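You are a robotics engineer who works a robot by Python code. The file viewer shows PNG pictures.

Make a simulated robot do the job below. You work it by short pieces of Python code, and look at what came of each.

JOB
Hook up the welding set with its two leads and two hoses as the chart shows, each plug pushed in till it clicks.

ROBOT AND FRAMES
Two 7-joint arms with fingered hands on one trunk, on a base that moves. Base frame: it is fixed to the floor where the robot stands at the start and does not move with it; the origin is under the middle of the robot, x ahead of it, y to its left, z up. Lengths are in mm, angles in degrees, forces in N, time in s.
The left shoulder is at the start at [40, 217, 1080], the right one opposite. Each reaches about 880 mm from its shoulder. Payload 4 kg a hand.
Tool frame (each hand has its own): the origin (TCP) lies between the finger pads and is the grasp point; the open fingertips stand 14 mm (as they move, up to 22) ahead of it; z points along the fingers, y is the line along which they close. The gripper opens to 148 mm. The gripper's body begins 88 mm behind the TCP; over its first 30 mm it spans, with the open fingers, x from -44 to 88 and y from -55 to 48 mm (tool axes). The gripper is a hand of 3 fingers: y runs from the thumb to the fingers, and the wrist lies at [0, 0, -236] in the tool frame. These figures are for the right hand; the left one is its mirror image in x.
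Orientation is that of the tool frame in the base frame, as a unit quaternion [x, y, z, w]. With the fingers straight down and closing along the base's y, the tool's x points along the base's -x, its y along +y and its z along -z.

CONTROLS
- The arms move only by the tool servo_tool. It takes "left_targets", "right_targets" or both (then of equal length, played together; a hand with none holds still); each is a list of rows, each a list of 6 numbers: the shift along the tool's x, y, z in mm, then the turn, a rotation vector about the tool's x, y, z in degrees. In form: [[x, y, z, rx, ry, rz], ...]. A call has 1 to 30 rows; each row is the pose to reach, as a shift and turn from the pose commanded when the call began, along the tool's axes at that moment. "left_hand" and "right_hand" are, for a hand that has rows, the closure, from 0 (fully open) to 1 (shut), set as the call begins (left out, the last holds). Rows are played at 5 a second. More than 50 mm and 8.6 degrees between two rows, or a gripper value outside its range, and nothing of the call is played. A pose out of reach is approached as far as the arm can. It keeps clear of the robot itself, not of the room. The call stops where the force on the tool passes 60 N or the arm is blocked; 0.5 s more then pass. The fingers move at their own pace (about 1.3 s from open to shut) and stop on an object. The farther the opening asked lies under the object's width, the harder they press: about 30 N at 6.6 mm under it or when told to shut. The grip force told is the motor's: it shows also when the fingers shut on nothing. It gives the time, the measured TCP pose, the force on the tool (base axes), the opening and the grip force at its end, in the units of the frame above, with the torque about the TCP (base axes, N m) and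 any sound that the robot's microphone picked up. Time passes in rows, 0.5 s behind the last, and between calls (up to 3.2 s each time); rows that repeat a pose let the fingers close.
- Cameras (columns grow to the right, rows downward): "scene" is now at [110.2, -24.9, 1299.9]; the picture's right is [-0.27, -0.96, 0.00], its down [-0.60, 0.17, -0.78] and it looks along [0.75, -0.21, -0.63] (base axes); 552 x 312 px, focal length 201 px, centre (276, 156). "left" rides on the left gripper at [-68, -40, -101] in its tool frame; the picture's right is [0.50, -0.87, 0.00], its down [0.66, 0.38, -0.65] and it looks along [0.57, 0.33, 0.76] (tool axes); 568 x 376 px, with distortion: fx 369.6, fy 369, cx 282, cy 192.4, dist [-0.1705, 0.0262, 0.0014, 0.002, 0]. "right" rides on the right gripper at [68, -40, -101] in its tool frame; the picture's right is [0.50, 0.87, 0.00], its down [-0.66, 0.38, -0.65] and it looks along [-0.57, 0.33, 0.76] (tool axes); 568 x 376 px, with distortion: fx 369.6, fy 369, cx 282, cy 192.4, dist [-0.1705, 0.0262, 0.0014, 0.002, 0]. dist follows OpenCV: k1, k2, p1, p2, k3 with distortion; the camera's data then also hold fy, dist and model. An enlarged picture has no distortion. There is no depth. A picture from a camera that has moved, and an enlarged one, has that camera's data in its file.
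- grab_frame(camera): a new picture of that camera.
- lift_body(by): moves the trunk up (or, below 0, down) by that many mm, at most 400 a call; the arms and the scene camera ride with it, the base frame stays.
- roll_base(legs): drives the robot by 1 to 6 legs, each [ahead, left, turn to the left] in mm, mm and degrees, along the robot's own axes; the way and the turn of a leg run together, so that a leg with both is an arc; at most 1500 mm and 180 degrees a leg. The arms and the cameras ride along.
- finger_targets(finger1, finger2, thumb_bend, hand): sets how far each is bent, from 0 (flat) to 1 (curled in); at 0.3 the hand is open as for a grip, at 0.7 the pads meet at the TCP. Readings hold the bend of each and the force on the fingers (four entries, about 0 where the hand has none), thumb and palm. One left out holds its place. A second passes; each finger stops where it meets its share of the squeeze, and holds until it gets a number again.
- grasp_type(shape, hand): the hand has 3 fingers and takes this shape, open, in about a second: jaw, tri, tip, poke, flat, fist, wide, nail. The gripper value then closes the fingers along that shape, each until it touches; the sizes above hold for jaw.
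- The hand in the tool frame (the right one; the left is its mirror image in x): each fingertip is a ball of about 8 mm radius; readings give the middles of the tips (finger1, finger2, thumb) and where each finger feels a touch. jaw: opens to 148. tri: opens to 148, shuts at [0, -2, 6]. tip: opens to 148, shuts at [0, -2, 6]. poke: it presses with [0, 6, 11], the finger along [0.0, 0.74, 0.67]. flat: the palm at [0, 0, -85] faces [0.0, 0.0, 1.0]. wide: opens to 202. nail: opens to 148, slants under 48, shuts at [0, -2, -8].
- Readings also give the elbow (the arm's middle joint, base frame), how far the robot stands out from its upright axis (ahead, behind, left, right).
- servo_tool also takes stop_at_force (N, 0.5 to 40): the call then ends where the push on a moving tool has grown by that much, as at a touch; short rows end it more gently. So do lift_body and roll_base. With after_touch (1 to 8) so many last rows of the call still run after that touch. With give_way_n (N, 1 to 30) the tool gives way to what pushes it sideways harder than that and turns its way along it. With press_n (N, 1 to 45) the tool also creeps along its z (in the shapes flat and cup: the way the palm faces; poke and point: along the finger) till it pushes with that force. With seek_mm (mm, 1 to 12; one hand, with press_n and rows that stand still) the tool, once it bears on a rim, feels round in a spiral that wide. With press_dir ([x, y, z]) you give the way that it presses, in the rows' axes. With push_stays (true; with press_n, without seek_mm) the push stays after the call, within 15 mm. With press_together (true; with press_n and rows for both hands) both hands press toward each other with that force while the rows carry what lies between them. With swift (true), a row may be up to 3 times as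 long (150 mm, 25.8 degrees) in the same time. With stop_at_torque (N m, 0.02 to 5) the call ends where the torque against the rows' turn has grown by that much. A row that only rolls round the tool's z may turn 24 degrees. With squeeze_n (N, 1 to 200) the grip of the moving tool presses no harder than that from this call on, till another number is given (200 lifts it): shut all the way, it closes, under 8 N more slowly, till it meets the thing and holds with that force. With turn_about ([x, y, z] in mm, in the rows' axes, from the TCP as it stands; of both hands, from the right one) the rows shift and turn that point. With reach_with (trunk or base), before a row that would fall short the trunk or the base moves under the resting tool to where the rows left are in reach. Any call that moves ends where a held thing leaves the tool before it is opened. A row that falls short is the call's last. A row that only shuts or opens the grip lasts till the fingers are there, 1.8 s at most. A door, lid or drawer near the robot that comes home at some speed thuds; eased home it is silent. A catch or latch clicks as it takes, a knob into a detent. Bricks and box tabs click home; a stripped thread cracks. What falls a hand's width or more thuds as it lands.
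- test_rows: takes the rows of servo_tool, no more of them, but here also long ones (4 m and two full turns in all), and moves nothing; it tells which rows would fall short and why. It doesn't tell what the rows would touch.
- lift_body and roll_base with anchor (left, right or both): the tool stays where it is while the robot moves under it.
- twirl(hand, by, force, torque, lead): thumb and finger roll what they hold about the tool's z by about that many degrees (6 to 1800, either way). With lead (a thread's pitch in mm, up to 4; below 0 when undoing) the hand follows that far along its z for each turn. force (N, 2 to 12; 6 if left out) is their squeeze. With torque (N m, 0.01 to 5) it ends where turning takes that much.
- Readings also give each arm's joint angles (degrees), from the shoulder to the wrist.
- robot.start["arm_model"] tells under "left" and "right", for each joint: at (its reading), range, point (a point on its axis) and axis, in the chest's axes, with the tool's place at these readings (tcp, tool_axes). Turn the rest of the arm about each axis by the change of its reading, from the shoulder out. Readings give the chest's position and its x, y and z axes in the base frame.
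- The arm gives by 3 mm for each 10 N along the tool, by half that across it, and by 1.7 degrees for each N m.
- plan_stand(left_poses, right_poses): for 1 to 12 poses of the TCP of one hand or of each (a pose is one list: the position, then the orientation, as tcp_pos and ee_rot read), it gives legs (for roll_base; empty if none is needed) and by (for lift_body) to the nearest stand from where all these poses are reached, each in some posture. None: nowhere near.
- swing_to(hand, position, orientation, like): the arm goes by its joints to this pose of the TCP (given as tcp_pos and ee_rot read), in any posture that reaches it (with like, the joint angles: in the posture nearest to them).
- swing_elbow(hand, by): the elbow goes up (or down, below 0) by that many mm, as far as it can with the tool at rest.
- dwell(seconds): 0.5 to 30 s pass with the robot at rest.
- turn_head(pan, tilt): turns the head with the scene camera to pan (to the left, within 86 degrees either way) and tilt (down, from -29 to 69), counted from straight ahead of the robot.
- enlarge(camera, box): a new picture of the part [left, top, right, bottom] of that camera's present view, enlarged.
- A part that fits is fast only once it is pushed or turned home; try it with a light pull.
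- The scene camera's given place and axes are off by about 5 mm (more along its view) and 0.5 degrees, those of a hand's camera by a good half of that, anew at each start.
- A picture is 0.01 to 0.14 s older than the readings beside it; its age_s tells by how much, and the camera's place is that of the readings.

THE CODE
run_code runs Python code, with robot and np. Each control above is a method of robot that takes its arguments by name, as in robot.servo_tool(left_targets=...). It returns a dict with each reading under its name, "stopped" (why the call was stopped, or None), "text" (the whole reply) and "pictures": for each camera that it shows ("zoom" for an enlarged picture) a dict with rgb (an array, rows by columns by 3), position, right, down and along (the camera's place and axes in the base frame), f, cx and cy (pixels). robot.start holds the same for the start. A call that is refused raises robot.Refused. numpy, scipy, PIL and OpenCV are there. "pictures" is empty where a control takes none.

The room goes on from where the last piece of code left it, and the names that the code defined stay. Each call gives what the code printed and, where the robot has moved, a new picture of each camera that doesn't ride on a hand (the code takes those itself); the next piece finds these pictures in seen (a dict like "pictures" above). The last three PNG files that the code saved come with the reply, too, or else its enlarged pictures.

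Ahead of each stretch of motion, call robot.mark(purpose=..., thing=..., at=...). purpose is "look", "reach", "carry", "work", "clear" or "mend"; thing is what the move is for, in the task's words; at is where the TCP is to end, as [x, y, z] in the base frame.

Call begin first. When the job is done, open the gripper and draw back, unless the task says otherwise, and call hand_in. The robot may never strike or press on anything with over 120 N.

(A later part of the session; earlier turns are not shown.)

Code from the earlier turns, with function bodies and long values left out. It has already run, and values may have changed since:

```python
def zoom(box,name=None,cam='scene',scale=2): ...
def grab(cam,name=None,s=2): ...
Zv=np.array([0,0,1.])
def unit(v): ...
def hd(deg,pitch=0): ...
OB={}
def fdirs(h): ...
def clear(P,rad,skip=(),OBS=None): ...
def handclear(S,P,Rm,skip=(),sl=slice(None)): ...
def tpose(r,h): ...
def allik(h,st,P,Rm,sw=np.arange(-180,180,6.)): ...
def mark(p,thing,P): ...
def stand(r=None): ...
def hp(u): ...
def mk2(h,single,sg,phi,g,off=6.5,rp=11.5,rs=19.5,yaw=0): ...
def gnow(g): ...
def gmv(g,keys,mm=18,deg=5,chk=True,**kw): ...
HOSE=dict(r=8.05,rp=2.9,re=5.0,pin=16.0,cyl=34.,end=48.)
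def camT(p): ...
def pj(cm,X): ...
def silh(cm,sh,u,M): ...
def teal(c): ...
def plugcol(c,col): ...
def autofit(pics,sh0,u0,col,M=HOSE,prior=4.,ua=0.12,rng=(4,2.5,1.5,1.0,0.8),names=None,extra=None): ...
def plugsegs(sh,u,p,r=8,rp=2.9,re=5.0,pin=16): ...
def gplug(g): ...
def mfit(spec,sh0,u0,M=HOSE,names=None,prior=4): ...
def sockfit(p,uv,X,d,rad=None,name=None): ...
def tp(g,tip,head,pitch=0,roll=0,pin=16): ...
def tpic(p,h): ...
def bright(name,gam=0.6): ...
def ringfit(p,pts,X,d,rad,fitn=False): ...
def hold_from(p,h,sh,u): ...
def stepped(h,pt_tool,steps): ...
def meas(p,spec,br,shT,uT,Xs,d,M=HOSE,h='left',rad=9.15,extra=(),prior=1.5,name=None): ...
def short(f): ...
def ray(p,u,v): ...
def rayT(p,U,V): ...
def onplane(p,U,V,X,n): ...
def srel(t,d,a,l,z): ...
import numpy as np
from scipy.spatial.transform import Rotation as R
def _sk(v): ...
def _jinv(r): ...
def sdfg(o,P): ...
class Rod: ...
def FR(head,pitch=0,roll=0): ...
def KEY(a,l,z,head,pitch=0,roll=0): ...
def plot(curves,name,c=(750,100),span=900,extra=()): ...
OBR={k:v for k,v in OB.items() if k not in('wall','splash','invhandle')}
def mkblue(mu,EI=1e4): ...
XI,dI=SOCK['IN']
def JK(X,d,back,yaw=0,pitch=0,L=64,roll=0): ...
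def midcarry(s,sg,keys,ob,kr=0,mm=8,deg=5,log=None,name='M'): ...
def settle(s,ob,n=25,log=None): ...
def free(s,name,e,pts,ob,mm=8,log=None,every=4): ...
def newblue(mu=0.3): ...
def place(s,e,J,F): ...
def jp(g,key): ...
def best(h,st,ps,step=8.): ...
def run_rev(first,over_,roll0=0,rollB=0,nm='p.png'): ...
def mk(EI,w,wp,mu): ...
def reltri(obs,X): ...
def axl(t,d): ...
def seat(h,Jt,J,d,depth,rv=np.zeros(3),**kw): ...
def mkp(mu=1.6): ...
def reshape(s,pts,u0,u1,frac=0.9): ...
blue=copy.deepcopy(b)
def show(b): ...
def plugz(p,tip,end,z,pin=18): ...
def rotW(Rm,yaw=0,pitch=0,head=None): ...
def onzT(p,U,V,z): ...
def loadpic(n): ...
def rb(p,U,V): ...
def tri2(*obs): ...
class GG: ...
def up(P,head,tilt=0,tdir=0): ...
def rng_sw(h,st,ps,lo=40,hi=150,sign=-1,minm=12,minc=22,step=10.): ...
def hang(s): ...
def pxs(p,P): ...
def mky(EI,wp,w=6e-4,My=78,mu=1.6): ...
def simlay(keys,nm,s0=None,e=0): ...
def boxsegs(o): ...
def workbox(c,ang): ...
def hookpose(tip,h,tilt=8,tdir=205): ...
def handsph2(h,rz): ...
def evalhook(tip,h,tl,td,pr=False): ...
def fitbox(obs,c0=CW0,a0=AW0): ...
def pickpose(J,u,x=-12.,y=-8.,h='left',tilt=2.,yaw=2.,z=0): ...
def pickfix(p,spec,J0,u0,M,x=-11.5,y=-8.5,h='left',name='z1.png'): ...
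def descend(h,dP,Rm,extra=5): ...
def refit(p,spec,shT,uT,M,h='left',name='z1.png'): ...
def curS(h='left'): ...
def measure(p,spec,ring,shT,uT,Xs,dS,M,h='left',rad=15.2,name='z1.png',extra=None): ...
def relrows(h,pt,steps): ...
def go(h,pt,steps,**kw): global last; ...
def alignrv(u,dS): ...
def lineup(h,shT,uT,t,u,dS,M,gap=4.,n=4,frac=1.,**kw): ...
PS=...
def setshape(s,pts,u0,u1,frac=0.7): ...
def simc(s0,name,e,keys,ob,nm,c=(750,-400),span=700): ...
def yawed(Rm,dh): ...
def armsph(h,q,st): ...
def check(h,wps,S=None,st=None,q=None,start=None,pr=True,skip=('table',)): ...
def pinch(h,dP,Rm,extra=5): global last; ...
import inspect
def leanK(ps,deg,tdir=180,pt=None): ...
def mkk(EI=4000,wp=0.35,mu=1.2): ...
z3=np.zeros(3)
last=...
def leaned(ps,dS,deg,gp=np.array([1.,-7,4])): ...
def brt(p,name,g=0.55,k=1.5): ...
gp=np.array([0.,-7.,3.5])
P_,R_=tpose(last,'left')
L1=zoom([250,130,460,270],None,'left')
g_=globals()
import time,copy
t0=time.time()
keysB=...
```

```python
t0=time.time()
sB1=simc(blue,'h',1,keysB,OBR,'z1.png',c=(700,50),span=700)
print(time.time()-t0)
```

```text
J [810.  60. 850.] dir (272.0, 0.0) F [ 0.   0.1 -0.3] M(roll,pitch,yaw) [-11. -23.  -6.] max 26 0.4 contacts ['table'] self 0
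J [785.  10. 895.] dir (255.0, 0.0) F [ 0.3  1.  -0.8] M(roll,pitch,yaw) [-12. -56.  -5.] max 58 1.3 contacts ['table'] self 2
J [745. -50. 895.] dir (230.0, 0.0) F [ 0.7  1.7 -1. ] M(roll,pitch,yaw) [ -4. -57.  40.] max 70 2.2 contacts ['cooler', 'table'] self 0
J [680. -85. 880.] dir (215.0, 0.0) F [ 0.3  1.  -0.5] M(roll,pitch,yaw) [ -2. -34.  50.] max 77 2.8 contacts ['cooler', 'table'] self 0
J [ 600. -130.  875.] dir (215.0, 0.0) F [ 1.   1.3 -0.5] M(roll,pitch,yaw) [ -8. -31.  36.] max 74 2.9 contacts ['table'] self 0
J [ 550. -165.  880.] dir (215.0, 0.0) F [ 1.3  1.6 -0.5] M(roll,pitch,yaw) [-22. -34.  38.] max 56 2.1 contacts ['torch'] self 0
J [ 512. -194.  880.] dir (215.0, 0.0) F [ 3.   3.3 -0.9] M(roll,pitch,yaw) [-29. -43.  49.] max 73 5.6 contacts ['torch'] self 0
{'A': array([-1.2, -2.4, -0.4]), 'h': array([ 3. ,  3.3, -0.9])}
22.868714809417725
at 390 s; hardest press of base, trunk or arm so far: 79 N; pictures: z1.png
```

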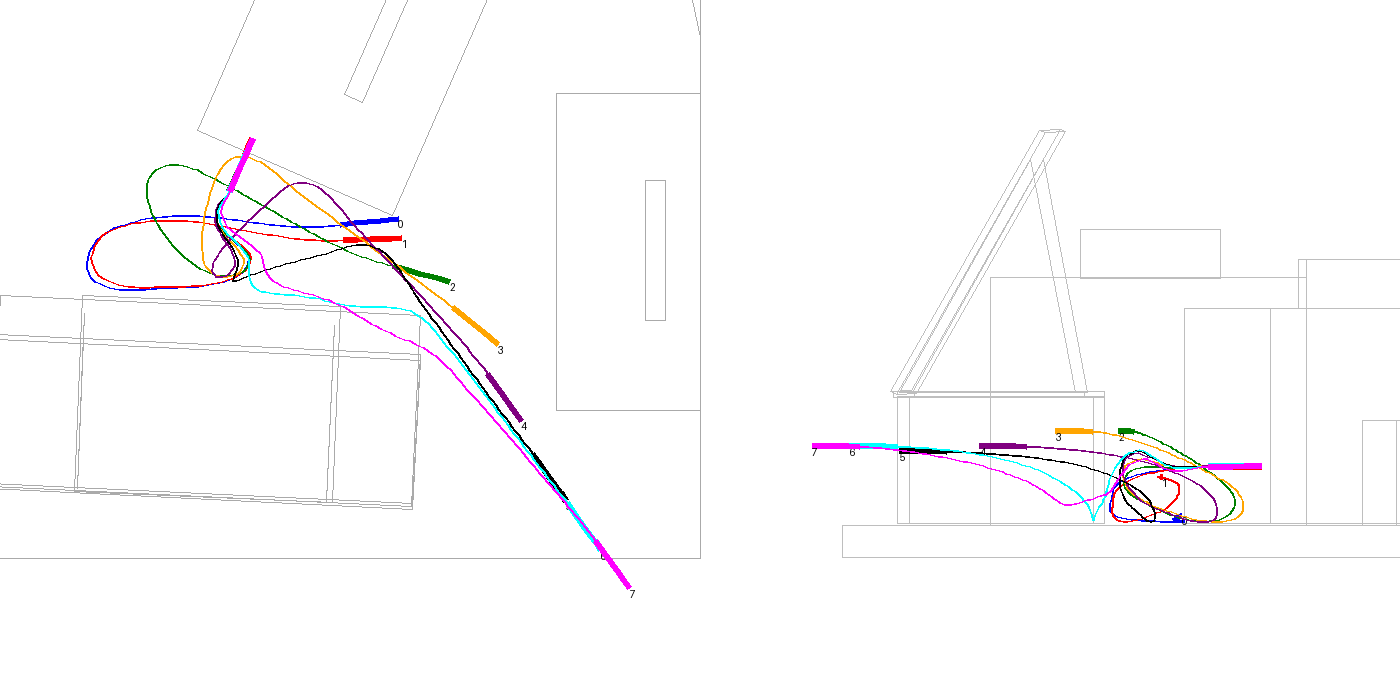

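```python
XIn=np.array([548.6,112.5,860.]); JI=XIn-dI*48
keysB2=[KEY(490,-150,878,200),KEY(470,-70,875,160),KEY(465,0,870,110),KEY(468,60,865,60),KEY(475,100,862,15),KEY(*(JI-dI*20),-2.7),KEY(*(JI-dI*10),-2.7)]
sB2=simc(sB1,'h',1,keysB2,OBR,'z1.png',c=(680,50),span=600)
```

```text
J [ 490. -150.  878.] dir (200.0, 0.0) F [ 1.5  1.3 -0.5] M(roll,pitch,yaw) [-22. -30.  48.] max 66 3.5 contacts ['torch'] self 0
J [470. -70. 875.] dir (160.0, 0.0) F [ 1.1  0.7 -0.3] M(roll,pitch,yaw) [-11. -25.  89.] max 93 1.8 contacts ['torch'] self 0
J [465.   0. 870.] dir (110.0, 0.0) F [ 1.2  0.5 -0.2] M(roll,pitch,yaw) [ -7. -14. 111.] max 113 1.3 contacts ['torch'] self 0
J [468.  60. 865.] dir (60.0, 0.0) F [ 1.4  0.3 -0.1] M(roll,pitch,yaw) [ -4. -12. 129.] max 130 1.4 contacts ['torch'] self 0
J [475. 100. 862.] dir (15.0, 0.0) F [ 1.8  0.  -0.2] M(roll,pitch,yaw) [  1. -14. 143.] max 144 1.8 contacts ['torch'] self 0
J [481. 116. 860.] dir (357.3, -0.0) F [ 1.9 -0.1 -0.2] M(roll,pitch,yaw) [  4. -15. 146.] max 147 1.9 contacts ['torch'] self 0
J [491. 115. 860.] dir (357.3, -0.0) F [-3.8  0.2 -0.1] M(roll,pitch,yaw) [  1. -14. 147.] max 147 3.8 contacts ['torch'] self 0
{'A': array([-0.8, -1.9, -0.2]), 'h': array([-3.8,  0.2, -0.1])}
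at 390 s; hardest press of base, trunk or arm so far: 79 N; pictures: z1.png
```

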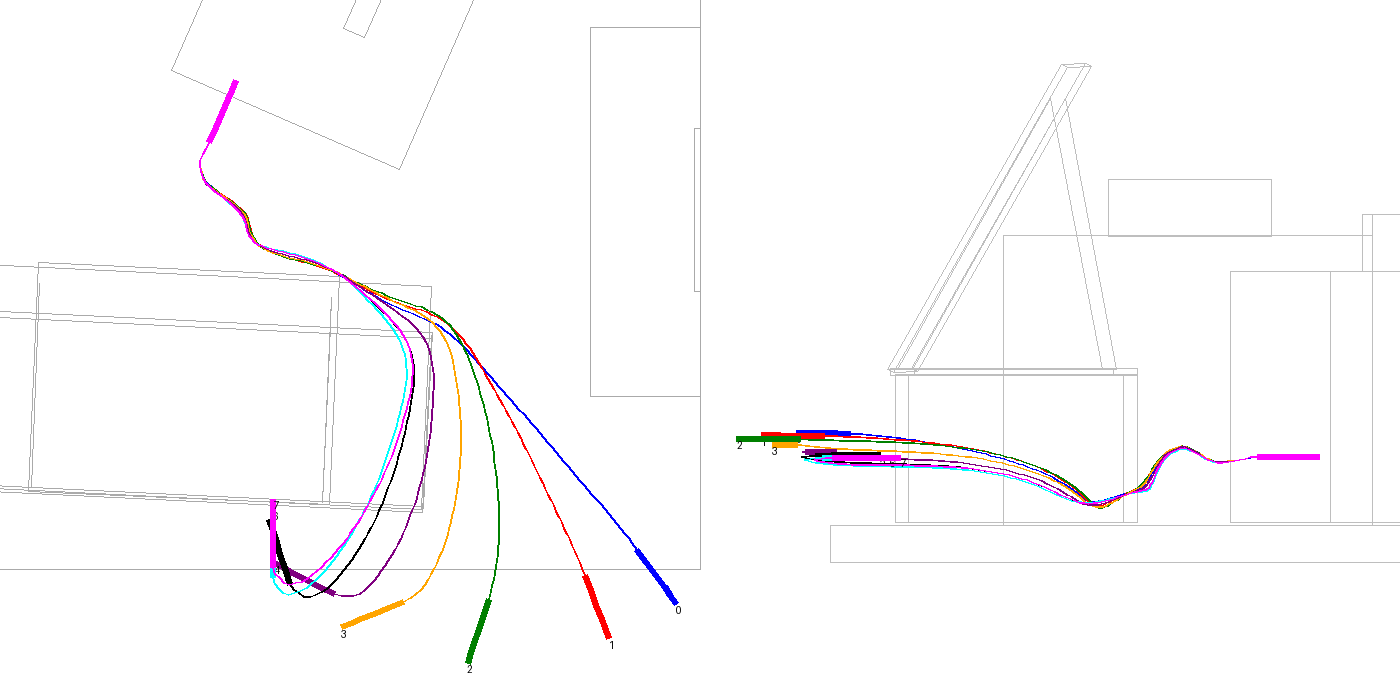

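```python
def Sfor(c):
    # finger spheres for closure c
    rf=np.interp(c,[0.70,0.76,0.86,1.0],[30.5,26.5,18,8.2]); rt=np.interp(c,[0.70,0.76,0.86,1.0],[30.5,25.5,18,8.2]); z=np.interp(c,[0.7,0.86,1],[6.3,5,3])
    return handsph2('left',{k:(r_,z) for k,r_ in zip(fdirs('left'),(rf,rf,rt))})
bp=blue.pts(); Sb=bp[(bp[:,2]>825)&(bp[:,0]<900)]
def hcl(S,P,Rm):
    c=handclear(S,P,Rm,skip=('table',)); W=P+S[:,:3]@Rm.T
    dd=(np.linalg.norm(W[:,None]-Sb[None],axis=2)-S[:,3:4]-4).min(); return c,round(dd,1)
def pinchpose(X_,head,roll,tilt,y=-4.):
    P,Rm=up((0,0,0),head,tilt,head+180); Rm=R.from_rotvec(hd(head)*np.radians(roll)).as_matrix()@Rm
    return np.array(X_,float)-Rm@np.array([0,y,6.]),Rm
S86=Sfor(0.86); out=[]
for l_ in (80,90,100,110,120):
    a_=np.interp(l_,bp[::-1][:30,1],bp[::-1][:30,0]); best_=[]
    for yaw in (-10,0,10,20):
        for roll in (0,4,8,12):
            for tilt in (-6,0,6):
                ps=pinchpose((a_,l_,809),271+yaw,roll,tilt); c,dd=hcl(S86,*ps); best_.append((min(c[0]-2,dd+3),yaw,roll,tilt,c,dd))
    best_.sort(key=lambda x:-x[0]); print(l_,round(a_),best_[:3],[b for b in best_ if b[1:4] in((0,8,0),(10,4,0))])
print(pinchpose((824,100,809),271,10,0)[1][:,2])
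print(OB['ribR'],OB['cooler'])
```

```text
80 824 [(3.4000000000000004, 20, 12, 6, (5.4, 'cooler', 18), np.float64(30.7)), (0.7999999999999998, 20, 8, 6, (2.8, 'cooler', 18), np.float64(28.9)), (0.10000000000000009, 20, 12, 0, (2.1, 'cooler', 18), np.float64(34.1))] [(-9.9, 10, 4, 0, (-7.9, 'cooler', 18), np.float64(22.1)), (-10.6, 0, 8, 0, (-8.6, 'cooler', 18), np.float64(15.8))]
90 823 [(5.0, 20, 8, 6, (7.0, 'cooler', 18), np.float64(19.5)), (4.4, 20, 12, 0, (6.4, 'cooler', 18), np.float64(24.7)), (3.4000000000000004, 20, 12, 6, (5.4, 'torch', 21), np.float64(21.4))] [(-5.7, 10, 4, 0, (-3.7, 'cooler', 18), np.float64(12.4)), (-6.3, 0, 8, 0, (-4.3, 'cooler', 18), np.float64(5.9))]
100 823 [(8.9, 20, 8, 6, (10.9, 'cooler', 18), np.float64(10.0)), (6.699999999999999, 20, 12, 0, (8.7, 'torch', 21), np.float64(15.2)), (6.5, 20, 4, 6, (8.5, 'cooler', 18), np.float64(8.1))] [(-1.8, 10, 4, 0, (0.2, 'cooler', 18), np.float64(2.8)), (-2.4, 0, 8, 0, (-0.4, 'cooler', 18), np.float64(-3.7))]
110 824 [(8.5, 20, 12, -6, (10.5, 'cooler', 18), np.float64(9.8)), (6.800000000000001, 20, 12, 0, (8.8, 'torch', 21), np.float64(5.6)), (np.float64(6.7), 20, 8, 0, (11.2, 'cooler', 18), np.float64(3.7))] [(np.float64(-3.5999999999999996), 10, 4, 0, (3.8, 'cooler', 18), np.float64(-6.6)), (np.float64(-7.9), 0, 8, 0, (3.2, 'cooler', 18), np.float64(-10.9))]
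120 825 [(np.float64(6.6), -10, 12, 6, (8.7, 'cooler', 18), np.float64(3.6)), (np.float64(3.4), 0, 8, 6, (8.4, 'cooler', 18), np.float64(0.4)), (3.2, -10, 8, 6, (5.2, 'cooler', 18), np.float64(0.4))] [(np.float64(-2.2), 0, 8, 0, (6.4, 'cooler', 18), np.float64(-5.2)), (np.float64(-9.3), 10, 4, 0, (7.0, 'cooler', 18), np.float64(-12.3))]
[ 0.2  0.  -1. ]
('t', array([[ 725.,   66.,  935.],
       [ 549.,   74.,  935.],
       [ 680.,   68., 1168.]]), array([0., 1., 0.]), 4) ('b', array([1017.8,   43.9,  911.5]), array([[ 0.4,  0.9,  0. ],
       [ 0.9, -0.4,  0. ],
       [ 0. ,  0. ,  1. ]]), array([106.5, 153.5, 107.5]))
at 390 s; hardest press of base, trunk or arm so far: 79 N; pictures: none, as the robot has not moved
```

```python
S76=Sfor(0.77)
def deep(J,head,roll=2,tilt=2,x=-20,y=-7.5,yaw=3):
    P,Rm=pickpose(J,hd(head),x,y,tilt=tilt,yaw=yaw,z=815.5); Q=R.from_rotvec(hd(head)*np.radians(roll)).as_matrix(); J=np.array(J,float); return J+Q@(P-J),Q@Rm
for head in (255,265,275,285,295):
    row=[]
    for l_ in (50,70,85,100,115):
        b=[]
        for a_ in range(776,815,2):
            for roll in (0,3):
                c,dd=hcl(S76,*deep((a_,l_,809.5),head,roll)); b.append((round(min(c[0],dd+3),1),a_,roll))
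        row.append((l_,)+max(b))
    print(head,row)
```

```text
255 [(50, -1.0, 788, 0), (70, -1.7, 798, 0), (85, 0.7, 800, 0), (100, 3.0, 806, 0), (115, np.float64(-5.5), 802, 0)]
265 [(50, -0.4, 786, 0), (70, -1.5, 796, 0), (85, 0.8, 800, 0), (100, 3.7, 802, 0), (115, np.float64(1.2), 802, 0)]
275 [(50, -2.2, 790, 3), (70, 0.2, 794, 0), (85, 2.6, 798, 0), (100, 5.0, 802, 0), (115, np.float64(7.1), 804, 0)]
285 [(50, -3.2, 790, 0), (70, 0.0, 798, 3), (85, 3.2, 798, 0), (100, 6.4, 804, 3), (115, 8.9, 808, 3)]
295 [(50, -3.3, 794, 0), (70, 1.0, 798, 0), (85, 3.4, 802, 0), (100, 6.0, 806, 3), (115, 9.4, 810, 3)]
at 390 s; hardest press of base, trunk or arm so far: 79 N; pictures: none, as the robot has not moved
```

```python
gB=GG('left',np.array([32,-10.5,4.5]),unit(np.array([1,-0.12,0.])))
PB={'pinch':pinchpose((823,90,809),291,9,6),'shift':pinchpose((803,130,811),278,3,2),'deep':deep((806,110,809.5),278,3),
 'gap':jp(gB,KEY(788,14,905,258,10,0)),'g2':jp(gB,KEY(745,-55,900,230,5,0)),'g3':jp(gB,KEY(680,-85,885,215,0,0)),'pull':jp(gB,KEY(520,-180,885,212)),
 't1':jp(gB,KEY(470,-70,875,160)),'t2':jp(gB,KEY(462,0,870,110)),'t3':jp(gB,KEY(462,60,865,60)),'line':jp(gB,KEY(*(JI-dI*22),-2.7)),'in':leaned(gB.pose(XIn,dI,0),dI,15)}
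for k,v in PB.items(): print(k,v[0].round(0),handclear(Sfor(0.84),*v,skip=('table',)))
def score(h,st,ps,sw=np.arange(20,201,15.)):
    b={-1:(-99,),1:(-99,)}
    for s,q_,m in allik(h,st,*ps,sw=sw):
        if m<0: continue
        S_,W=armsph(h,q_,st); c=clear(S_[:,:3],S_[:,3])[0]; k=int(np.sign(q_[5])); v=(round(min(c-10,m*1.5)),int(s),round(m),round(c),int(q_[6]))
        if v>b[k]: b[k]=v
    return b
t0=time.time()
for st_ in [(200,250,-80,1330),(160,250,-80,1330),(200,100,-80,1330),(200,400,-80,1330),(200,0,-60,1330),(200,-200,-60,1330),(200,-400,-60,1330),(200,-450,-45,1300)]:
    rs={k:score('left',st_,v) for k,v in PB.items()}
    print(st_,'j6-',[r_[-1][0] for r_ in rs.values()],'j6+',[r_[1][0] for r_ in rs.values()])
print(time.time()-t0)
```

```text
pinch [818.  89. 814.] (7.4, 'cooler', 18)
shift [799. 130. 817.] (2.9, 'torch', 26)
deep [800.  89. 815.] (5.7, 'torch', 26)
gap [779.   2. 912.] (-2.9, 'cooler', 32)
g2 [731. -62. 906.] (0.6, 'chartbase', 3)
g3 [664. -88. 890.] (11.2, 'inverter', 18)
pull [ 504. -182.  890.] (30.1, 'inverter', 32)
t1 [458. -59. 880.] (47.1, 'board', 4)
t2 [463.  16. 874.] (36.5, 'board', 5)
t3 [475.  70. 870.] (17.4, 'torch', 11)
line [493. 108. 864.] (6.1, 'torch', 11)
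in [514. 107. 864.] (-3.5, 'torch', 11)
(200, 250, -80, 1330) j6- [15, 23, 24, 28, 2, -37, 22, 15, -14, -48, -20, 2] j6+ [15, 23, 24, 28, 2, -37, 22, 15, -14, -63, -20, 2]
(160, 250, -80, 1330) j6- [-6, -3, -1, 15, -10, -51, 22, 16, -9, -6, 7, 5] j6+ [-6, -3, -1, 15, -10, -50, 22, 16, -9, -41, 7, 5]
(200, 100, -80, 1330) j6- [15, 24, 25, 27, 0, -37, 14, 0, -99, -99, -99, -99] j6+ [-53, 18, 18, 27, 0, -37, 14, -58, -99, -99, -99, -99]
(200, 400, -80, 1330) j6- [1, 12, 5, 22, -18, -38, 53, 23, 2, 15, -7, 9] j6+ [1, 12, 5, 22, -18, -38, 53, 23, 19, 15, -7, 9]
(200, 0, -60, 1330) j6- [-12, -18, -5, 24, -4, -40, 13, -99, -99, -99, -99, -99] j6+ [-12, -18, -5, 24, -4, -40, 13, -99, -99, -99, -99, -99]
(200, -200, -60, 1330) j6- [-1, -4, 6, 25, 6, 6, -99, -99, -99, 10, 12, 13] j6+ [-1, -4, 6, 25, 6, 1, -99, -99, -99, 1, 8, 13]
(200, -400, -60, 1330) j6- [-48, -99, -46, 13, 4, 10, -99, 7, 16, 30, 38, 33] j6+ [-48, -99, -46, 13, 4, 10, -99, 1, 15, 13, 26, 20]
(200, -450, -45, 1300) j6- [-47, -99, -47, 5, 3, 10, -99, 20, 31, 33, 31, 45] j6+ [-47, -99, -47, 5, 3, 10, -99, 6, 3, 13, 11, 17]
6.025271415710449
at 390 s; hardest press of base, trunk or arm so far: 79 N; pictures: none, as the robot has not moved
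```

```python
def Sfor(c,h='left'):
    rf=np.interp(c,[0.70,0.76,0.86,1.0],[30.5,26.5,18,8.2]); rt=np.interp(c,[0.70,0.76,0.86,1.0],[30.5,25.5,18,8.2]); z=np.interp(c,[0.7,0.86,1],[6.3,5,3])
    S_=handsph2(h,{k:(r_,z) for k,r_ in zip(fdirs(h),(rf,rf,rt))}).copy(); S_[[4,11,18],3]+=2; return S_
def gpose(h,X_,head,roll,tilt,x,y,z=6.):
    "tool point (x toward plug tip, y, z) at X_; hand's forward heading; roll + = wrist leans right; tilt + = wrist leans back"
    P,Rm=up((0,0,0),head+(180 if h=='right' else 0),tilt,head+180); Rm=R.from_rotvec(hd(head)*np.radians(roll)).as_matrix()@Rm
    return np.array(X_,float)-Rm@np.array([x*(-1 if h=='right' else 1),y,z]),Rm
SR77=Sfor(0.77,'right'); SR86=Sfor(0.86,'right'); print(SR77[[4,11,18,21,23,32]].round(0))
for l_ in (60,70,80,90,100):
    a_=np.interp(l_,bp[::-1][:30,1],bp[::-1][:30,0]); best_=[]
    for head in (240,250,260,270):
        for roll in (0,4,8,12):
            for tilt in (-6,0,6):
                c,dd=hcl(SR86,*gpose('right',(a_,l_,809),head,roll,tilt,0,-4)); best_.append((round(min(c[0],dd+3),1),head,roll,tilt,c[1:],float(dd)))
    best_.sort(key=lambda x:-x[0]); print(l_,round(a_),best_[:2],[b for b in best_ if b[1:4] in((260,8,0),(250,4,0))])
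for h_,S_ in (('right',SR77),('left',Sfor(0.77))):
  for head in ((240,250,260,270) if h_=='right' else (275,290)):
    row=[]
    for l_ in (50,70,85,100,115):
        b=[]
        for a_ in range(780,835,2):
            for roll in ((0,-3) if h_=='right' else (0,3)):
                c,dd=hcl(S_,*gpose(h_,(a_,l_,809.5),head,roll,2,-20,-7.5)); b.append((round(float(min(c[0],dd+3)),1),a_,roll))
        row.append((l_,)+max(b))
    print(h_,head,row)
```

```text
[[  46.   26.  -40.   12.]
 [ -46.   26.  -40.   12.]
 [   0.  -56.  -40.   12.]
 [  31.   18. -101.   17.]
 [ -31.   18. -101.   17.]
 [  77.  -44. -116.   18.]]
60 826 [(-3.0, 250, 12, 6, ('cooler', 11), 35.5), (-4.2, 250, 12, 0, ('cooler', 11), 44.9)] [(-11.3, 250, 4, 0, ('cooler', 26), 52.4), (-14.2, 260, 8, 0, ('cooler', 11), 50.6)]
70 825 [(2.0, 250, 12, 6, ('cooler', 11), 36.4), (0.8, 250, 12, 0, ('cooler', 11), 45.2)] [(-6.4, 250, 4, 0, ('cooler', 26), 47.1), (-9.2, 260, 8, 0, ('cooler', 11), 44.7)]
80 824 [(6.8, 250, 12, 6, ('cooler', 11), 34.6), (5.6, 250, 12, 0, ('cooler', 11), 38.8)] [(-1.5, 250, 4, 0, ('cooler', 26), 38.2), (-4.4, 260, 8, 0, ('cooler', 11), 35.7)]
90 823 [(11.0, 250, 12, 6, ('cooler', 11), 25.4), (9.9, 250, 12, 0, ('cooler', 11), 29.4)] [(2.7, 250, 4, 0, ('cooler', 26), 29.3), (-0.1, 260, 8, 0, ('cooler', 11), 26.7)]
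100 823 [(13.7, 250, 12, 6, ('torch', 25), 16.2), (11.9, 240, 12, 0, ('cooler', 4), 11.5)] [(6.6, 250, 4, 0, ('cooler', 26), 20.3), (3.8, 260, 8, 0, ('cooler', 11), 18.0)]
right 240 [(50, -4.5, 802, 0), (70, -0.3, 808, 0), (85, 2.0, 812, 0), (100, 5.2, 814, 0), (115, 8.6, 818, 0)]
right 250 [(50, -1.0, 780, -3), (70, -1.7, 806, 0), (85, 0.9, 810, 0), (100, 3.2, 814, 0), (115, 6.3, 816, 0)]
right 260 [(50, 1.5, 792, 0), (70, -2.3, 804, 0), (85, -2.5, 802, -3), (100, 0.3, 808, 0), (115, 2.9, 812, 0)]
right 270 [(50, -4.1, 796, 0), (70, -4.8, 790, -3), (85, -5.6, 796, -3), (100, -2.8, 802, 0), (115, -0.3, 806, 0)]
left 275 [(50, -4.7, 788, 0), (70, -1.1, 796, 3), (85, 1.7, 796, 0), (100, 5.0, 800, 0), (115, 7.3, 804, 0)]
left 290 [(50, -5.3, 792, 0), (70, -1.6, 800, 3), (85, 1.1, 800, 0), (100, 4.4, 804, 0), (115, 7.3, 810, 3)]
at 390 s; hardest press of base, trunk or arm so far: 79 N; pictures: none, as the robot has not moved
```

```python
def sc2(h,st,ps,filt,sw=np.arange(30,211,12.)):
    b=(-99,)
    for s,q_,m in allik(h,st,*ps,sw=sw):
        if m<0 or not filt(q_): continue
        S_,W=armsph(h,q_,st); c=clear(S_[:,:3],S_[:,3])[0]; v=(round(min(c-10,m*2.5)),int(s),round(m),round(c),int(q_[5]),int(q_[6]))
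        if v>b: b=v
    return b
PL=[gpose('left',(824,112,809),275,8,6,0,-4),gpose('left',(803,105,809.5),272,2,2,-20,-7.5),gpose('left',(778,0,908),262,0,8,0,0),gpose('left',(740,-70,900),235,0,5,0,0),gpose('left',(664,-85,890),215,0,0,0,0)]
PR=[gpose('right',(823,90,809),250,9,4,0,-4),gpose('right',(814,105,809.5),248,0,2,-20,-7.5),gpose('right',(790,-5,908),235,0,8,0,0),gpose('right',(745,-80,900),225,0,5,0,0),gpose('right',(664,-95,890),215,0,0,0,0)]
t0=time.time()
for a_ in (250,):
  for hh in (-90,-60):
    for l_ in (-350,-250,-150,-50):
        st_=(a_,l_,hh,1330); print('L',st_,[sc2('left',st_,ps,lambda q_:q_[5]<0 and q_[6]>0)[0] for ps in PL],[sc2('left',st_,ps,lambda q_:q_[5]>0)[0] for ps in PL])
for a_ in (250,200):
  for hh in (30,55,80):
    for l_ in (-250,-150,-50,50):
        st_=(a_,l_,hh,1330); print('R',st_,[sc2('right',st_,ps,lambda q_:True)[0] for ps in PR])
print(time.time()-t0)
```

```text
L (250, -350, -90, 1330) [-99, -14, -99, -99, 6] [-99, -14, -21, 4, 6]
L (250, -250, -90, 1330) [-7, -99, -99, -99, -99] [-7, -52, -45, -23, 5]
L (250, -150, -90, 1330) [-99, -99, -99, 22, -99] [-46, -49, -47, 2, 4]
L (250, -50, -90, 1330) [-99, -99, 33, 23, -99] [-46, -58, 33, 18, 6]
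L (250, -350, -60, 1330) [-6, 14, 26, 23, -99] [-6, 14, 26, 22, 6]
L (250, -250, -60, 1330) [-99, 24, 30, 22, -99] [-46, 24, 30, 13, 6]
L (250, -150, -60, 1330) [25, 24, 32, 8, -99] [25, 24, 32, 14, -45]
L (250, -50, -60, 1330) [-99, -99, 29, -99, -99] [3, 8, 28, 12, -32]
R (250, -250, 30, 1330) [-99, -99, 26, 34, 16]
R (250, -150, 30, 1330) [-99, -99, 46, 34, 16]
R (250, -50, 30, 1330) [16, 0, 48, 34, 16]
R (250, 50, 30, 1330) [21, 0, 44, 34, 16]
R (250, -250, 55, 1330) [-1, 0, 55, 34, 16]
R (250, -150, 55, 1330) [23, 0, 57, 34, 16]
R (250, -50, 55, 1330) [23, 0, 56, 34, 14]
R (250, 50, 55, 1330) [23, 0, 50, 34, 15]
R (250, -250, 80, 1330) [23, 0, 61, 34, 17]
R (250, -150, 80, 1330) [23, 0, 59, 34, 8]
R (250, -50, 80, 1330) [23, 0, 56, 34, 7]
R (250, 50, 80, 1330) [23, 0, 54, 29, 16]
R (200, -250, 30, 1330) [-99, -99, -99, 34, 16]
R (200, -150, 30, 1330) [-99, -99, 27, 34, 16]
R (200, -50, 30, 1330) [-24, -10, 32, 34, 16]
R (200, 50, 30, 1330) [-5, 0, 28, 34, 16]
R (200, -250, 55, 1330) [-99, -99, 46, 34, 16]
R (200, -150, 55, 1330) [15, 0, 50, 34, 16]
R (200, -50, 55, 1330) [23, 0, 48, 34, 16]
R (200, 50, 55, 1330) [20, 0, 38, 34, 17]
R (200, -250, 80, 1330) [22, 0, 53, 34, 17]
R (200, -150, 80, 1330) [23, 0, 51, 34, 17]
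R (200, -50, 80, 1330) [23, 0, 48, 34, 17]
R (200, 50, 80, 1330) [20, 0, 46, 29, 16]
12.053447723388672
at 390 s; hardest press of base, trunk or arm so far: 79 N; pictures: none, as the robot has not moved
```

```python
SR1=Sfor(1.0,'right'); SR1[[4,11,18],3]+=0
wristS=np.array([[0,0,-236,50.]])
def bestst(l_,z_,heads=(215,225,235,245,255,265),rolls=(-8,-4,0,4,8),tilts=(-8,0,8,16),arng=np.arange(740,822,3.)):
    b=[]
    for head in heads:
        for roll in rolls:
            for tilt in tilts:
                _,Rm=gpose('right',(0,0,0),head,roll,tilt,0,0); W=SR1[:,:3]@Rm.T
                for a_ in arng:
                    c=clear(W+[a_,l_,z_],SR1[:,3],skip=('table',)); b.append((round(c[0]-0.1*abs(roll)-0.03*abs(tilt),1),a_,head,roll,tilt,c[1:]))
    return max(b)
t0=time.time()
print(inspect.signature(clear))
for z_ in (820,850,880,915):
    print(z_,[(l_,)+bestst(l_,z_,heads=(225,240,255),rolls=(-5,0,5),tilts=(0,12),arng=np.arange(764,820,4.)) for l_ in (80,50,20,-10,-40)])
print(time.time()-t0)
```

```text
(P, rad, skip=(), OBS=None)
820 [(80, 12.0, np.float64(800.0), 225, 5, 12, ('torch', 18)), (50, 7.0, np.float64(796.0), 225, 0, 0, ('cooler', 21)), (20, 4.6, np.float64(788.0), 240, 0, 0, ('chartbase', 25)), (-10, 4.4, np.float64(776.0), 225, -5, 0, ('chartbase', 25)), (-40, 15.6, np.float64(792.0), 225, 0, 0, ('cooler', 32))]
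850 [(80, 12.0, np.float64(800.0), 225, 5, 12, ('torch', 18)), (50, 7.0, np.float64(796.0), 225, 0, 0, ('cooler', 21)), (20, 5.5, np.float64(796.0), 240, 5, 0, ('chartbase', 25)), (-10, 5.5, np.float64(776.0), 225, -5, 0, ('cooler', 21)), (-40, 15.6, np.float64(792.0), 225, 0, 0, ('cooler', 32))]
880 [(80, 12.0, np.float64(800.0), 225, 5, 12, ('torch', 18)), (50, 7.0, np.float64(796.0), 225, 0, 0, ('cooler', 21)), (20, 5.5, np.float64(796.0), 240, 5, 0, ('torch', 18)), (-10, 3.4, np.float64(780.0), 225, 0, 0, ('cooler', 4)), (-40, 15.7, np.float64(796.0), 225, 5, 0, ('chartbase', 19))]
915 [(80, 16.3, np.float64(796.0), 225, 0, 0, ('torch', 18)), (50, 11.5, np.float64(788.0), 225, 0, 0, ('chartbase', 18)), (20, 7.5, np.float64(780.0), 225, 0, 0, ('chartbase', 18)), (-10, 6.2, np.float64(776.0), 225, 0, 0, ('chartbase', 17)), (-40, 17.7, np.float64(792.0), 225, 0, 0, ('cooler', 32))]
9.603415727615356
at 390 s; hardest press of base, trunk or arm so far: 79 N; pictures: none, as the robot has not moved
```

```python
for z_ in (820,900,920,940):
    print(z_,[(l_,)+tuple(np.round(bestst(l_,z_,heads=(195,210,225,240),rolls=(-5,0,5,10),tilts=(0,12),arng=np.arange(764,812,4.))[:5],0).tolist()) for l_ in (50,25,5,-15,-35,-60)])
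SL1=Sfor(1.0); keep=SR1
def bestL(l_,z_,heads,rolls=(-5,0,5),tilts=(0,12),arng=np.arange(764,812,4.)):
    b=[]
    for head in heads:
        for roll in rolls:
            for tilt in tilts:
                _,Rm=gpose('left',(0,0,0),head,roll,tilt,0,0); W=SL1[:,:3]@Rm.T
                for a_ in arng:
                    c=clear(W+[a_,l_,z_],SL1[:,3],skip=('table',)); b.append((round(c[0]-0.1*abs(roll)-0.03*abs(tilt)),int(a_),head,roll,tilt))
    return max(b)
for z_ in (850,915):
    print('L',z_,[(l_,)+bestL(l_,z_,(240,255,270,285)) for l_ in (50,25,5,-15,-35,-60)])
```

```text
820 [(50, 8.0, 788.0, 210.0, 10.0, 12.0), (25, 3.0, 800.0, 240.0, 5.0, 0.0), (5, 4.0, 776.0, 240.0, 0.0, 12.0), (-15, 7.0, 784.0, 210.0, 0.0, 0.0), (-35, 16.0, 792.0, 225.0, 0.0, 0.0), (-60, 24.0, 808.0, 240.0, 5.0, 0.0)]
900 [(50, 9.0, 788.0, 210.0, 0.0, 0.0), (25, 4.0, 772.0, 195.0, 10.0, 12.0), (5, 4.0, 776.0, 210.0, 0.0, 0.0), (-15, 10.0, 784.0, 210.0, 0.0, 0.0), (-35, 14.0, 796.0, 225.0, 0.0, 0.0), (-60, 22.0, 808.0, 240.0, 5.0, 0.0)]
920 [(50, 14.0, 788.0, 225.0, 0.0, 0.0), (25, 10.0, 780.0, 225.0, 0.0, 0.0), (5, 9.0, 776.0, 195.0, 5.0, 0.0), (-15, 15.0, 776.0, 210.0, -5.0, 0.0), (-35, 18.0, 784.0, 225.0, -5.0, 0.0), (-60, 26.0, 800.0, 240.0, 0.0, 0.0)]
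940 [(50, 20.0, 792.0, 240.0, 10.0, 12.0), (25, 16.0, 784.0, 240.0, 0.0, 0.0), (5, 14.0, 780.0, 240.0, 5.0, 0.0), (-15, 22.0, 780.0, 195.0, -5.0, 0.0), (-35, 26.0, 780.0, 210.0, 0.0, 0.0), (-60, 35.0, 788.0, 240.0, -5.0, 0.0)]
L 850 [(50, 10, 776, 255, -5, 12), (25, 4, 776, 255, 0, 12), (5, 4, 768, 270, -5, 0), (-15, 10, 784, 270, 0, 0), (-35, 16, 792, 285, 0, 0), (-60, 14, 800, 285, 0, 12)]
L 915 [(50, 12, 788, 285, 0, 0), (25, 9, 780, 285, 0, 0), (5, 7, 780, 255, 5, 0), (-15, 13, 776, 270, 0, 0), (-35, 16, 796, 285, 5, 0), (-60, 19, 800, 285, 5, 12)]
at 390 s; hardest press of base, trunk or arm so far: 79 N; pictures: none, as the robot has not moved
```

```python
print([m for m in dir(Rod) if not m.startswith('__')], blue.hold.keys())
keysX=[KEY(805,72,822,255,5),KEY(792,50,900,250,20),KEY(775,5,938,243,25),KEY(772,-65,935,238,20),KEY(745,-100,880,228,10),KEY(670,-105,825,212,3),KEY(600,-115,815,208,0),KEY(545,-135,815,208,0)]
sX=copy.deepcopy(blue); log=[sX.pts().copy()]; sX.carry('h',1,keysX,OBR,mm=12,deg=6,kr=300,log=log); plot(log,'z1.png',c=(700,50),span=700)
```

```text
['Jp', 'carry', 'ev', 'frame', 'grip', 'nodes', 'plug', 'pts', 'step'] dict_keys(['A'])
J [805.  72. 822.] dir (255.0, 5.0) F [-0.  -0.2 -0.2] M(roll,pitch,yaw) [-11.  -2.  15.] max 18 0.3 contacts ['table'] self 0
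J [792.  50. 900.] dir (250.0, 20.0) F [-0.   0.6 -0.5] M(roll,pitch,yaw) [ -7. -12.  21.] max 25 0.8 contacts ['table'] self 1
J [775.   5. 938.] dir (243.0, 25.0) F [ 0.4  1.  -0.9] M(roll,pitch,yaw) [ -8. -15.   4.] max 27 1.5 contacts ['table'] self 1
J [772. -65. 935.] dir (238.0, 20.0) F [ 0.6  2.  -1.2] M(roll,pitch,yaw) [  0. -16.  26.] max 31 2.6 contacts ['cooler'] self 0
J [ 745. -100.  880.] dir (228.0, 10.0) F [ 0.8  2.3 -0.7] M(roll,pitch,yaw) [  3. -10.  42.] max 44 2.8 contacts ['cooler', 'table'] self 0
J [ 670. -105.  825.] dir (212.0, 3.0) F [ 1.   1.6 -0.2] M(roll,pitch,yaw) [-2. -4. 44.] max 46 2.7 contacts ['table'] self 0
J [ 600. -115.  815.] dir (208.0, 0.0) F [ 1.5  1.7 -0.1] M(roll,pitch,yaw) [-4. -4. 37.] max 44 2.2 contacts ['table'] self 0
J [ 545. -135.  815.] dir (208.0, 0.0) F [ 1.8  1.7 -0. ] M(roll,pitch,yaw) [-9. -2. 33.] max 37 2.6 contacts ['table'] self 0
at 390 s; hardest press of base, trunk or arm so far: 79 N; pictures: z1.png
```

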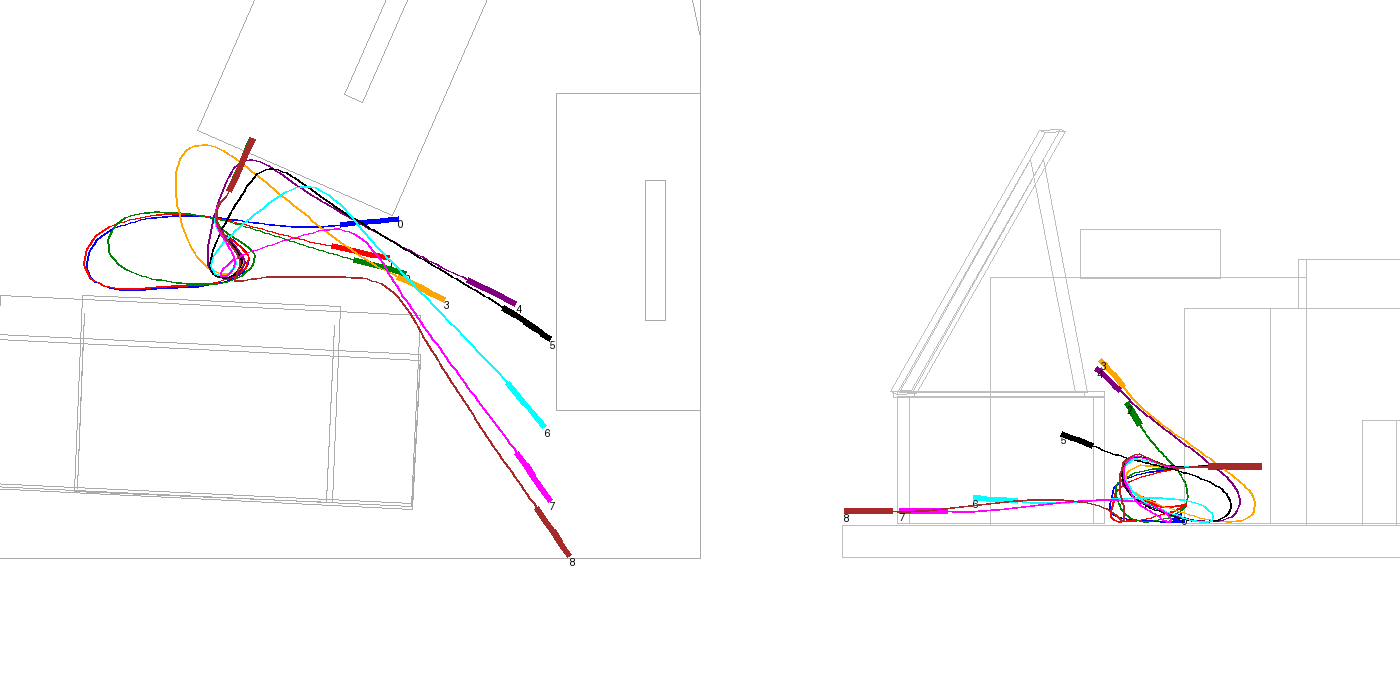

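```python
def relsim(s0,keys,nm=None):
    s=copy.deepcopy(s0); log=[s.pts().copy()]
    if keys: s.carry('h',1,keys,OBR,mm=12,deg=6,kr=300,log=log)
    del s.hold['h']; settle(s,OBR,40,log)
    if nm: plot(log,nm,c=(700,0),span=600)
    return s
r0=relsim(sX,[],'z1.png')
r1=relsim(sX,[KEY(515,-165,818,212),KEY(490,-185,818,212),KEY(540,-130,815,208),KEY(585,-95,812,205)],'z2.png')
r2=relsim(sX,[KEY(510,-150,818,205),KEY(560,-110,812,200)],'z3.png')
```

```text
settled: ends [(array([854., 173., 860.]), (336.3, 0.0)), (array([543.,  65., 819.]), (176.0, -11.6))] {'A': (array([-0.7, -0.6,  0.1]), array([-58.,  21.,   1.]))} ['table', 'torch'] 0
J [ 515. -165.  818.] dir (212.0, 0.0) F [ 2.2  2.1 -0. ] M(roll,pitch,yaw) [-19.  -4.  29.] max 35 3.1 contacts ['table', 'torch'] self 0
J [ 490. -185.  818.] dir (212.0, 0.0) F [ 6.7  6.4 -0.2] M(roll,pitch,yaw) [-27.  -8.  38.] max 48 10.5 contacts ['torch'] self 0
J [ 540. -130.  815.] dir (208.0, 0.0) F [-0.3 -0.1  0.1] M(roll,pitch,yaw) [-11.  20.   1.] max 37 2.8 contacts ['table'] self 0
J [585. -95. 812.] dir (205.0, 0.0) F [-1.  -0.7  1. ] M(roll,pitch,yaw) [ -6.  20. -18.] max 29 1.6 contacts ['table'] self 0
settled: ends [(array([855., 173., 860.]), (336.2, 0.0)), (array([518., -67., 813.]), (195.5, -11.2))] {'A': (array([-0.2, -0. ,  0.3]), array([-41.,  15., -22.]))} ['table'] 0
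J [ 510. -150.  818.] dir (205.0, 0.0) F [ 2.2  2.  -0. ] M(roll,pitch,yaw) [-16.  -4.  38.] max 42 3.0 contacts ['table', 'torch'] self 0
J [ 560. -110.  812.] dir (200.0, 0.0) F [-0.4  0.   0.5] M(roll,pitch,yaw) [-4. 17. 19.] max 36 1.2 contacts ['table'] self 0
settled: ends [(array([854., 173., 860.]), (336.3, 0.0)), (array([517.,  71., 814.]), (169.6, -13.2))] {'A': (array([-0.6, -0.5,  0.1]), array([-49.,  12.,  -7.]))} ['table', 'torch'] 0
at 390 s; hardest press of base, trunk or arm so far: 79 N; pictures: z1.png, z2.png, z3.png
```

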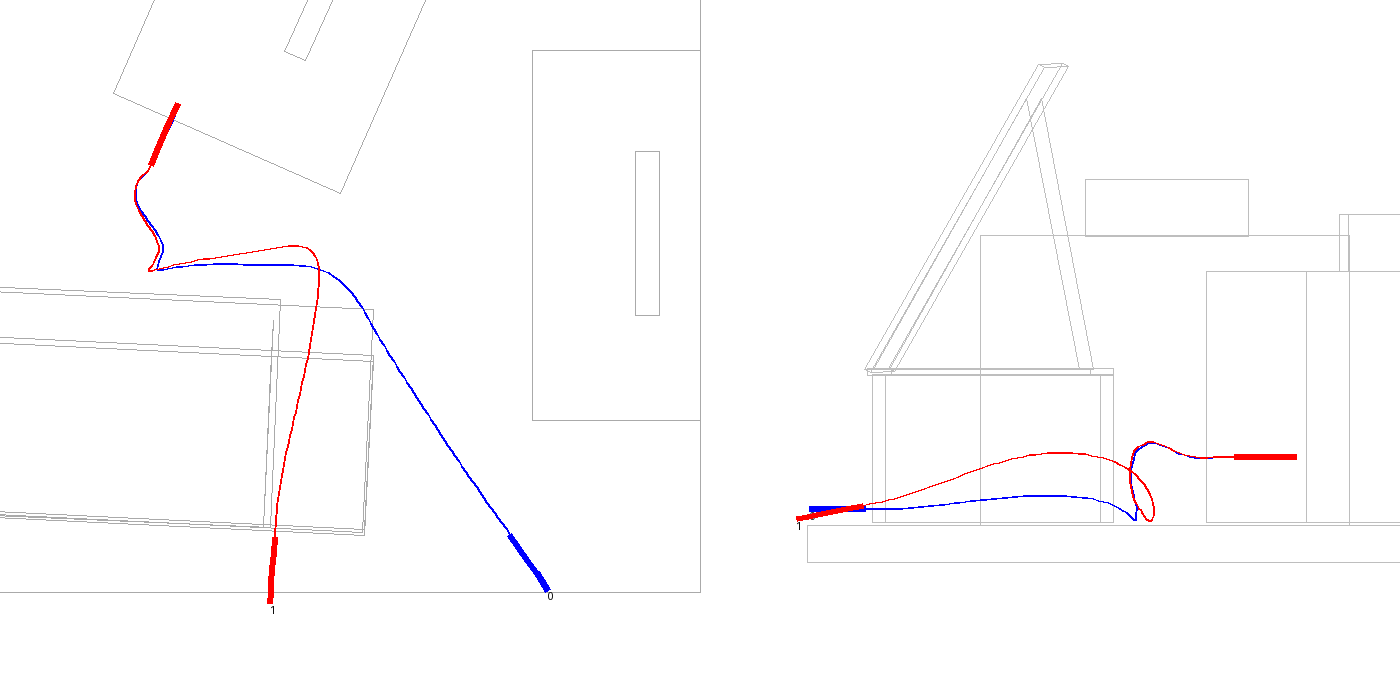

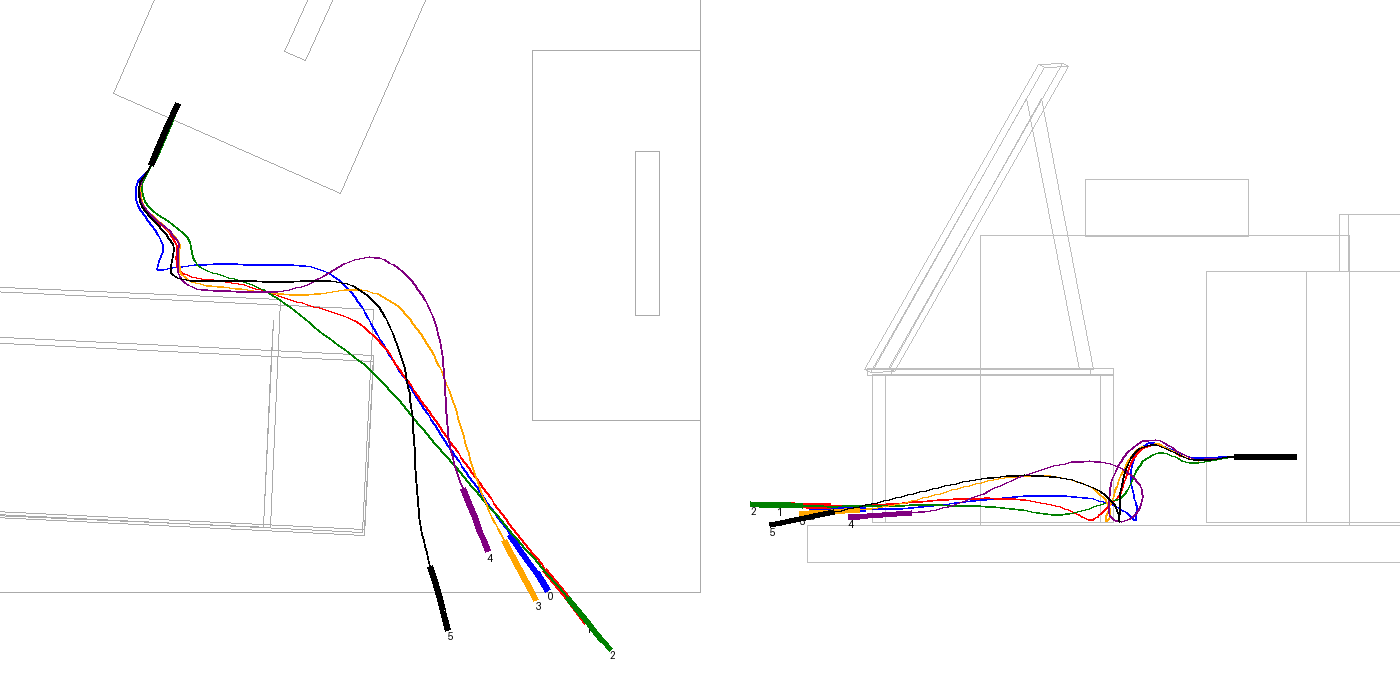

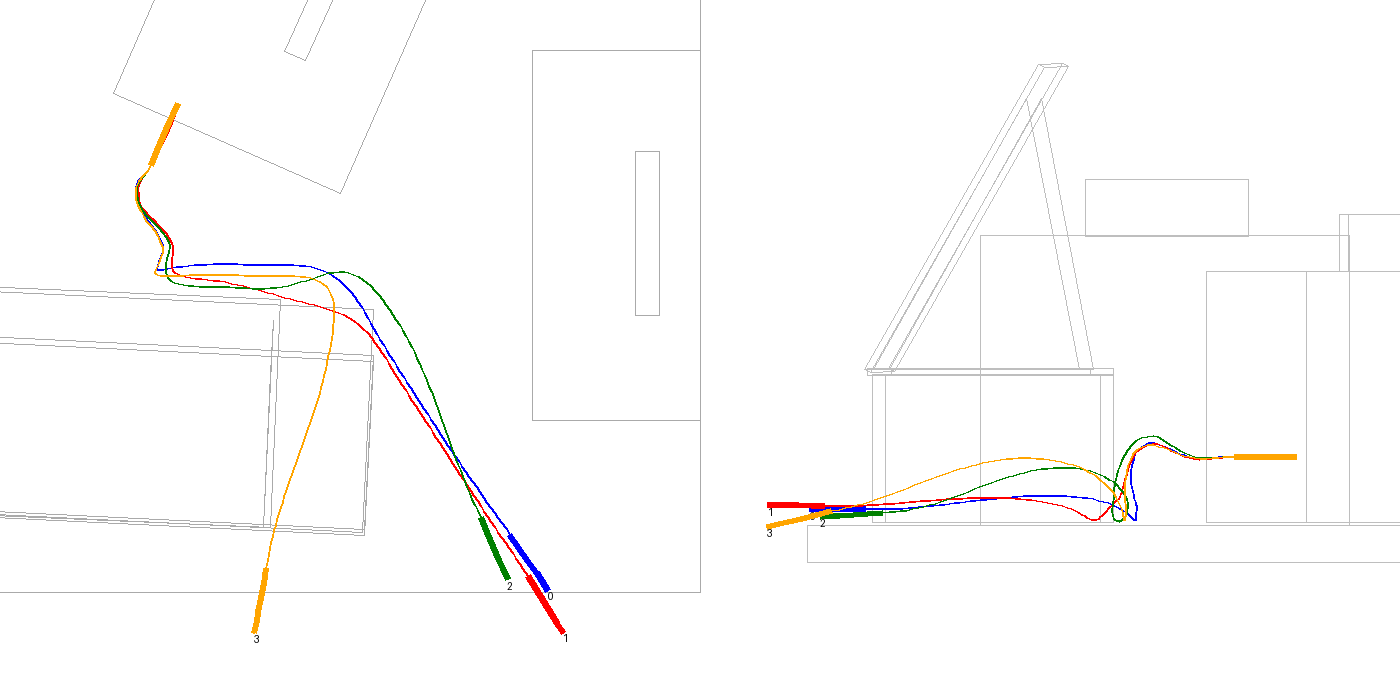

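```python
def lst(h,st,ps,filt,sw=np.arange(60,231,10.)):
    o=[]
    for s,q_,m in allik(h,st,*ps,sw=sw):
        if m<2 or not filt(q_): continue
        S_,W=armsph(h,q_,st); c=clear(S_[:,:3],S_[:,3])
        if c[0]>5: o.append('%d:m%d,c%d,j7=%d'%(s,m,c[0],q_[6]))
    return o
PL=[gpose('left',(824,115,809),272,8,6,0,-4),gpose('left',(803,108,809.5),265,1,2,-20,-7.5),gpose('left',(780,5,930),258,0,10,0,0),gpose('left',(760,-70,915),240,0,5,0,0),gpose('left',(664,-85,890),215,0,0,0,0)]
for st_ in [(250,-150,-60,1330),(250,-250,-60,1330),(250,-250,-45,1330),(250,-200,-75,1330),(250,-200,-60,1280)]:
    print(st_)
    for ps in PL: print('   ',lst('left',st_,ps,lambda q_:q_[5]<0 and q_[6]>0))
print(robot.start['arm_model']['left'].keys() if hasattr(robot.start['arm_model']['left'],'keys') else '')
```

```text
(250, -150, -60, 1330)
    ['180:m16,c28,j7=34', '190:m22,c38,j7=49', '190:m22,c38,j7=49']
    []
    ['180:m11,c41,j7=61', '180:m25,c41,j7=61', '190:m25,c44,j7=64', '190:m25,c43,j7=64', '200:m23,c44,j7=68', '200:m17,c43,j7=68', '210:m20,c44,j7=72', '210:m6,c43,j7=72', '220:m20,c44,j7=77', '230:m20,c43,j7=83']
    ['190:m3,c40,j7=21', '190:m9,c40,j7=21', '200:m4,c40,j7=39', '200:m2,c40,j7=39', '210:m6,c40,j7=51', '220:m9,c40,j7=60', '230:m12,c40,j7=68']
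    []
(250, -250, -60, 1330)
    []
    ['200:m23,c33,j7=79', '200:m15,c33,j7=79']
    ['180:m19,c35,j7=106', '190:m34,c39,j7=85', '200:m17,c42,j7=78', '200:m34,c42,j7=78', '210:m34,c44,j7=76', '210:m21,c43,j7=76', '220:m32,c43,j7=78', '220:m6,c43,j7=78', '230:m27,c43,j7=80']
    ['190:m23,c38,j7=20', '190:m23,c38,j7=20', '200:m21,c40,j7=34', '200:m15,c40,j7=34', '210:m18,c40,j7=42', '210:m4,c40,j7=42', '220:m17,c40,j7=50', '230:m17,c40,j7=56']
    []
(250, -250, -45, 1330)
    []
    []
    ['180:m14,c35,j7=106', '180:m27,c35,j7=106', '190:m13,c38,j7=88', '190:m17,c38,j7=88', '200:m13,c40,j7=83', '200:m8,c40,j7=83', '210:m14,c42,j7=82', '220:m16,c43,j7=84', '230:m19,c43,j7=87']
    ['180:m11,c32,j7=3', '190:m5,c36,j7=36', '210:m5,c40,j7=55', '220:m9,c40,j7=62', '230:m13,c40,j7=68']
    ['230:m2,c16,j7=20']
(250, -200, -75, 1330)
    ['220:m25,c48,j7=82', '230:m34,c47,j7=85', '230:m21,c47,j7=85']
    ['220:m17,c33,j7=76', '220:m38,c33,j7=76', '230:m3,c33,j7=79']
    ['180:m12,c36,j7=102', '190:m15,c40,j7=81', '200:m21,c43,j7=74', '210:m32,c43,j7=73', '220:m18,c44,j7=74', '220:m34,c43,j7=74', '230:m34,c43,j7=77', '230:m10,c43,j7=77']
    ['190:m21,c39,j7=11', '200:m10,c40,j7=28', '200:m21,c40,j7=28', '210:m21,c40,j7=38', '210:m21,c40,j7=38', '220:m21,c40,j7=45', '220:m5,c40,j7=45', '230:m21,c40,j7=53']
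    []
(250, -200, -60, 1280)
    ['180:m17,c17,j7=72', '190:m34,c29,j7=68', '200:m13,c39,j7=70', '200:m42,c39,j7=70', '210:m26,c39,j7=74', '210:m9,c39,j7=74', '220:m13,c32,j7=78', '230:m7,c29,j7=83']
    ['180:m33,c29,j7=92', '190:m3,c33,j7=66', '190:m43,c33,j7=66', '200:m31,c33,j7=66', '200:m23,c33,j7=66', '210:m18,c33,j7=70', '210:m2,c33,j7=70', '220:m11,c33,j7=74', '230:m9,c33,j7=79']
    ['180:m25,c36,j7=104', '190:m8,c39,j7=85', '190:m24,c39,j7=85', '200:m21,c42,j7=79', '200:m23,c42,j7=79', '210:m25,c44,j7=79', '210:m21,c43,j7=79', '220:m25,c44,j7=80', '220:m10,c43,j7=80', '230:m25,c43,j7=83']
    ['190:m15,c37,j7=30', '190:m15,c37,j7=30', '200:m15,c40,j7=43', '200:m14,c40,j7=43', '210:m15,c40,j7=51', '210:m8,c40,j7=51', '220:m15,c40,j7=57', '230:m15,c40,j7=64']
    []
dict_keys(['at', 'range', 'point', 'axis', 'slides', 'tcp', 'tool_axes'])
at 390 s; hardest press of base, trunk or arm so far: 79 N; pictures: none, as the robot has not moved
```

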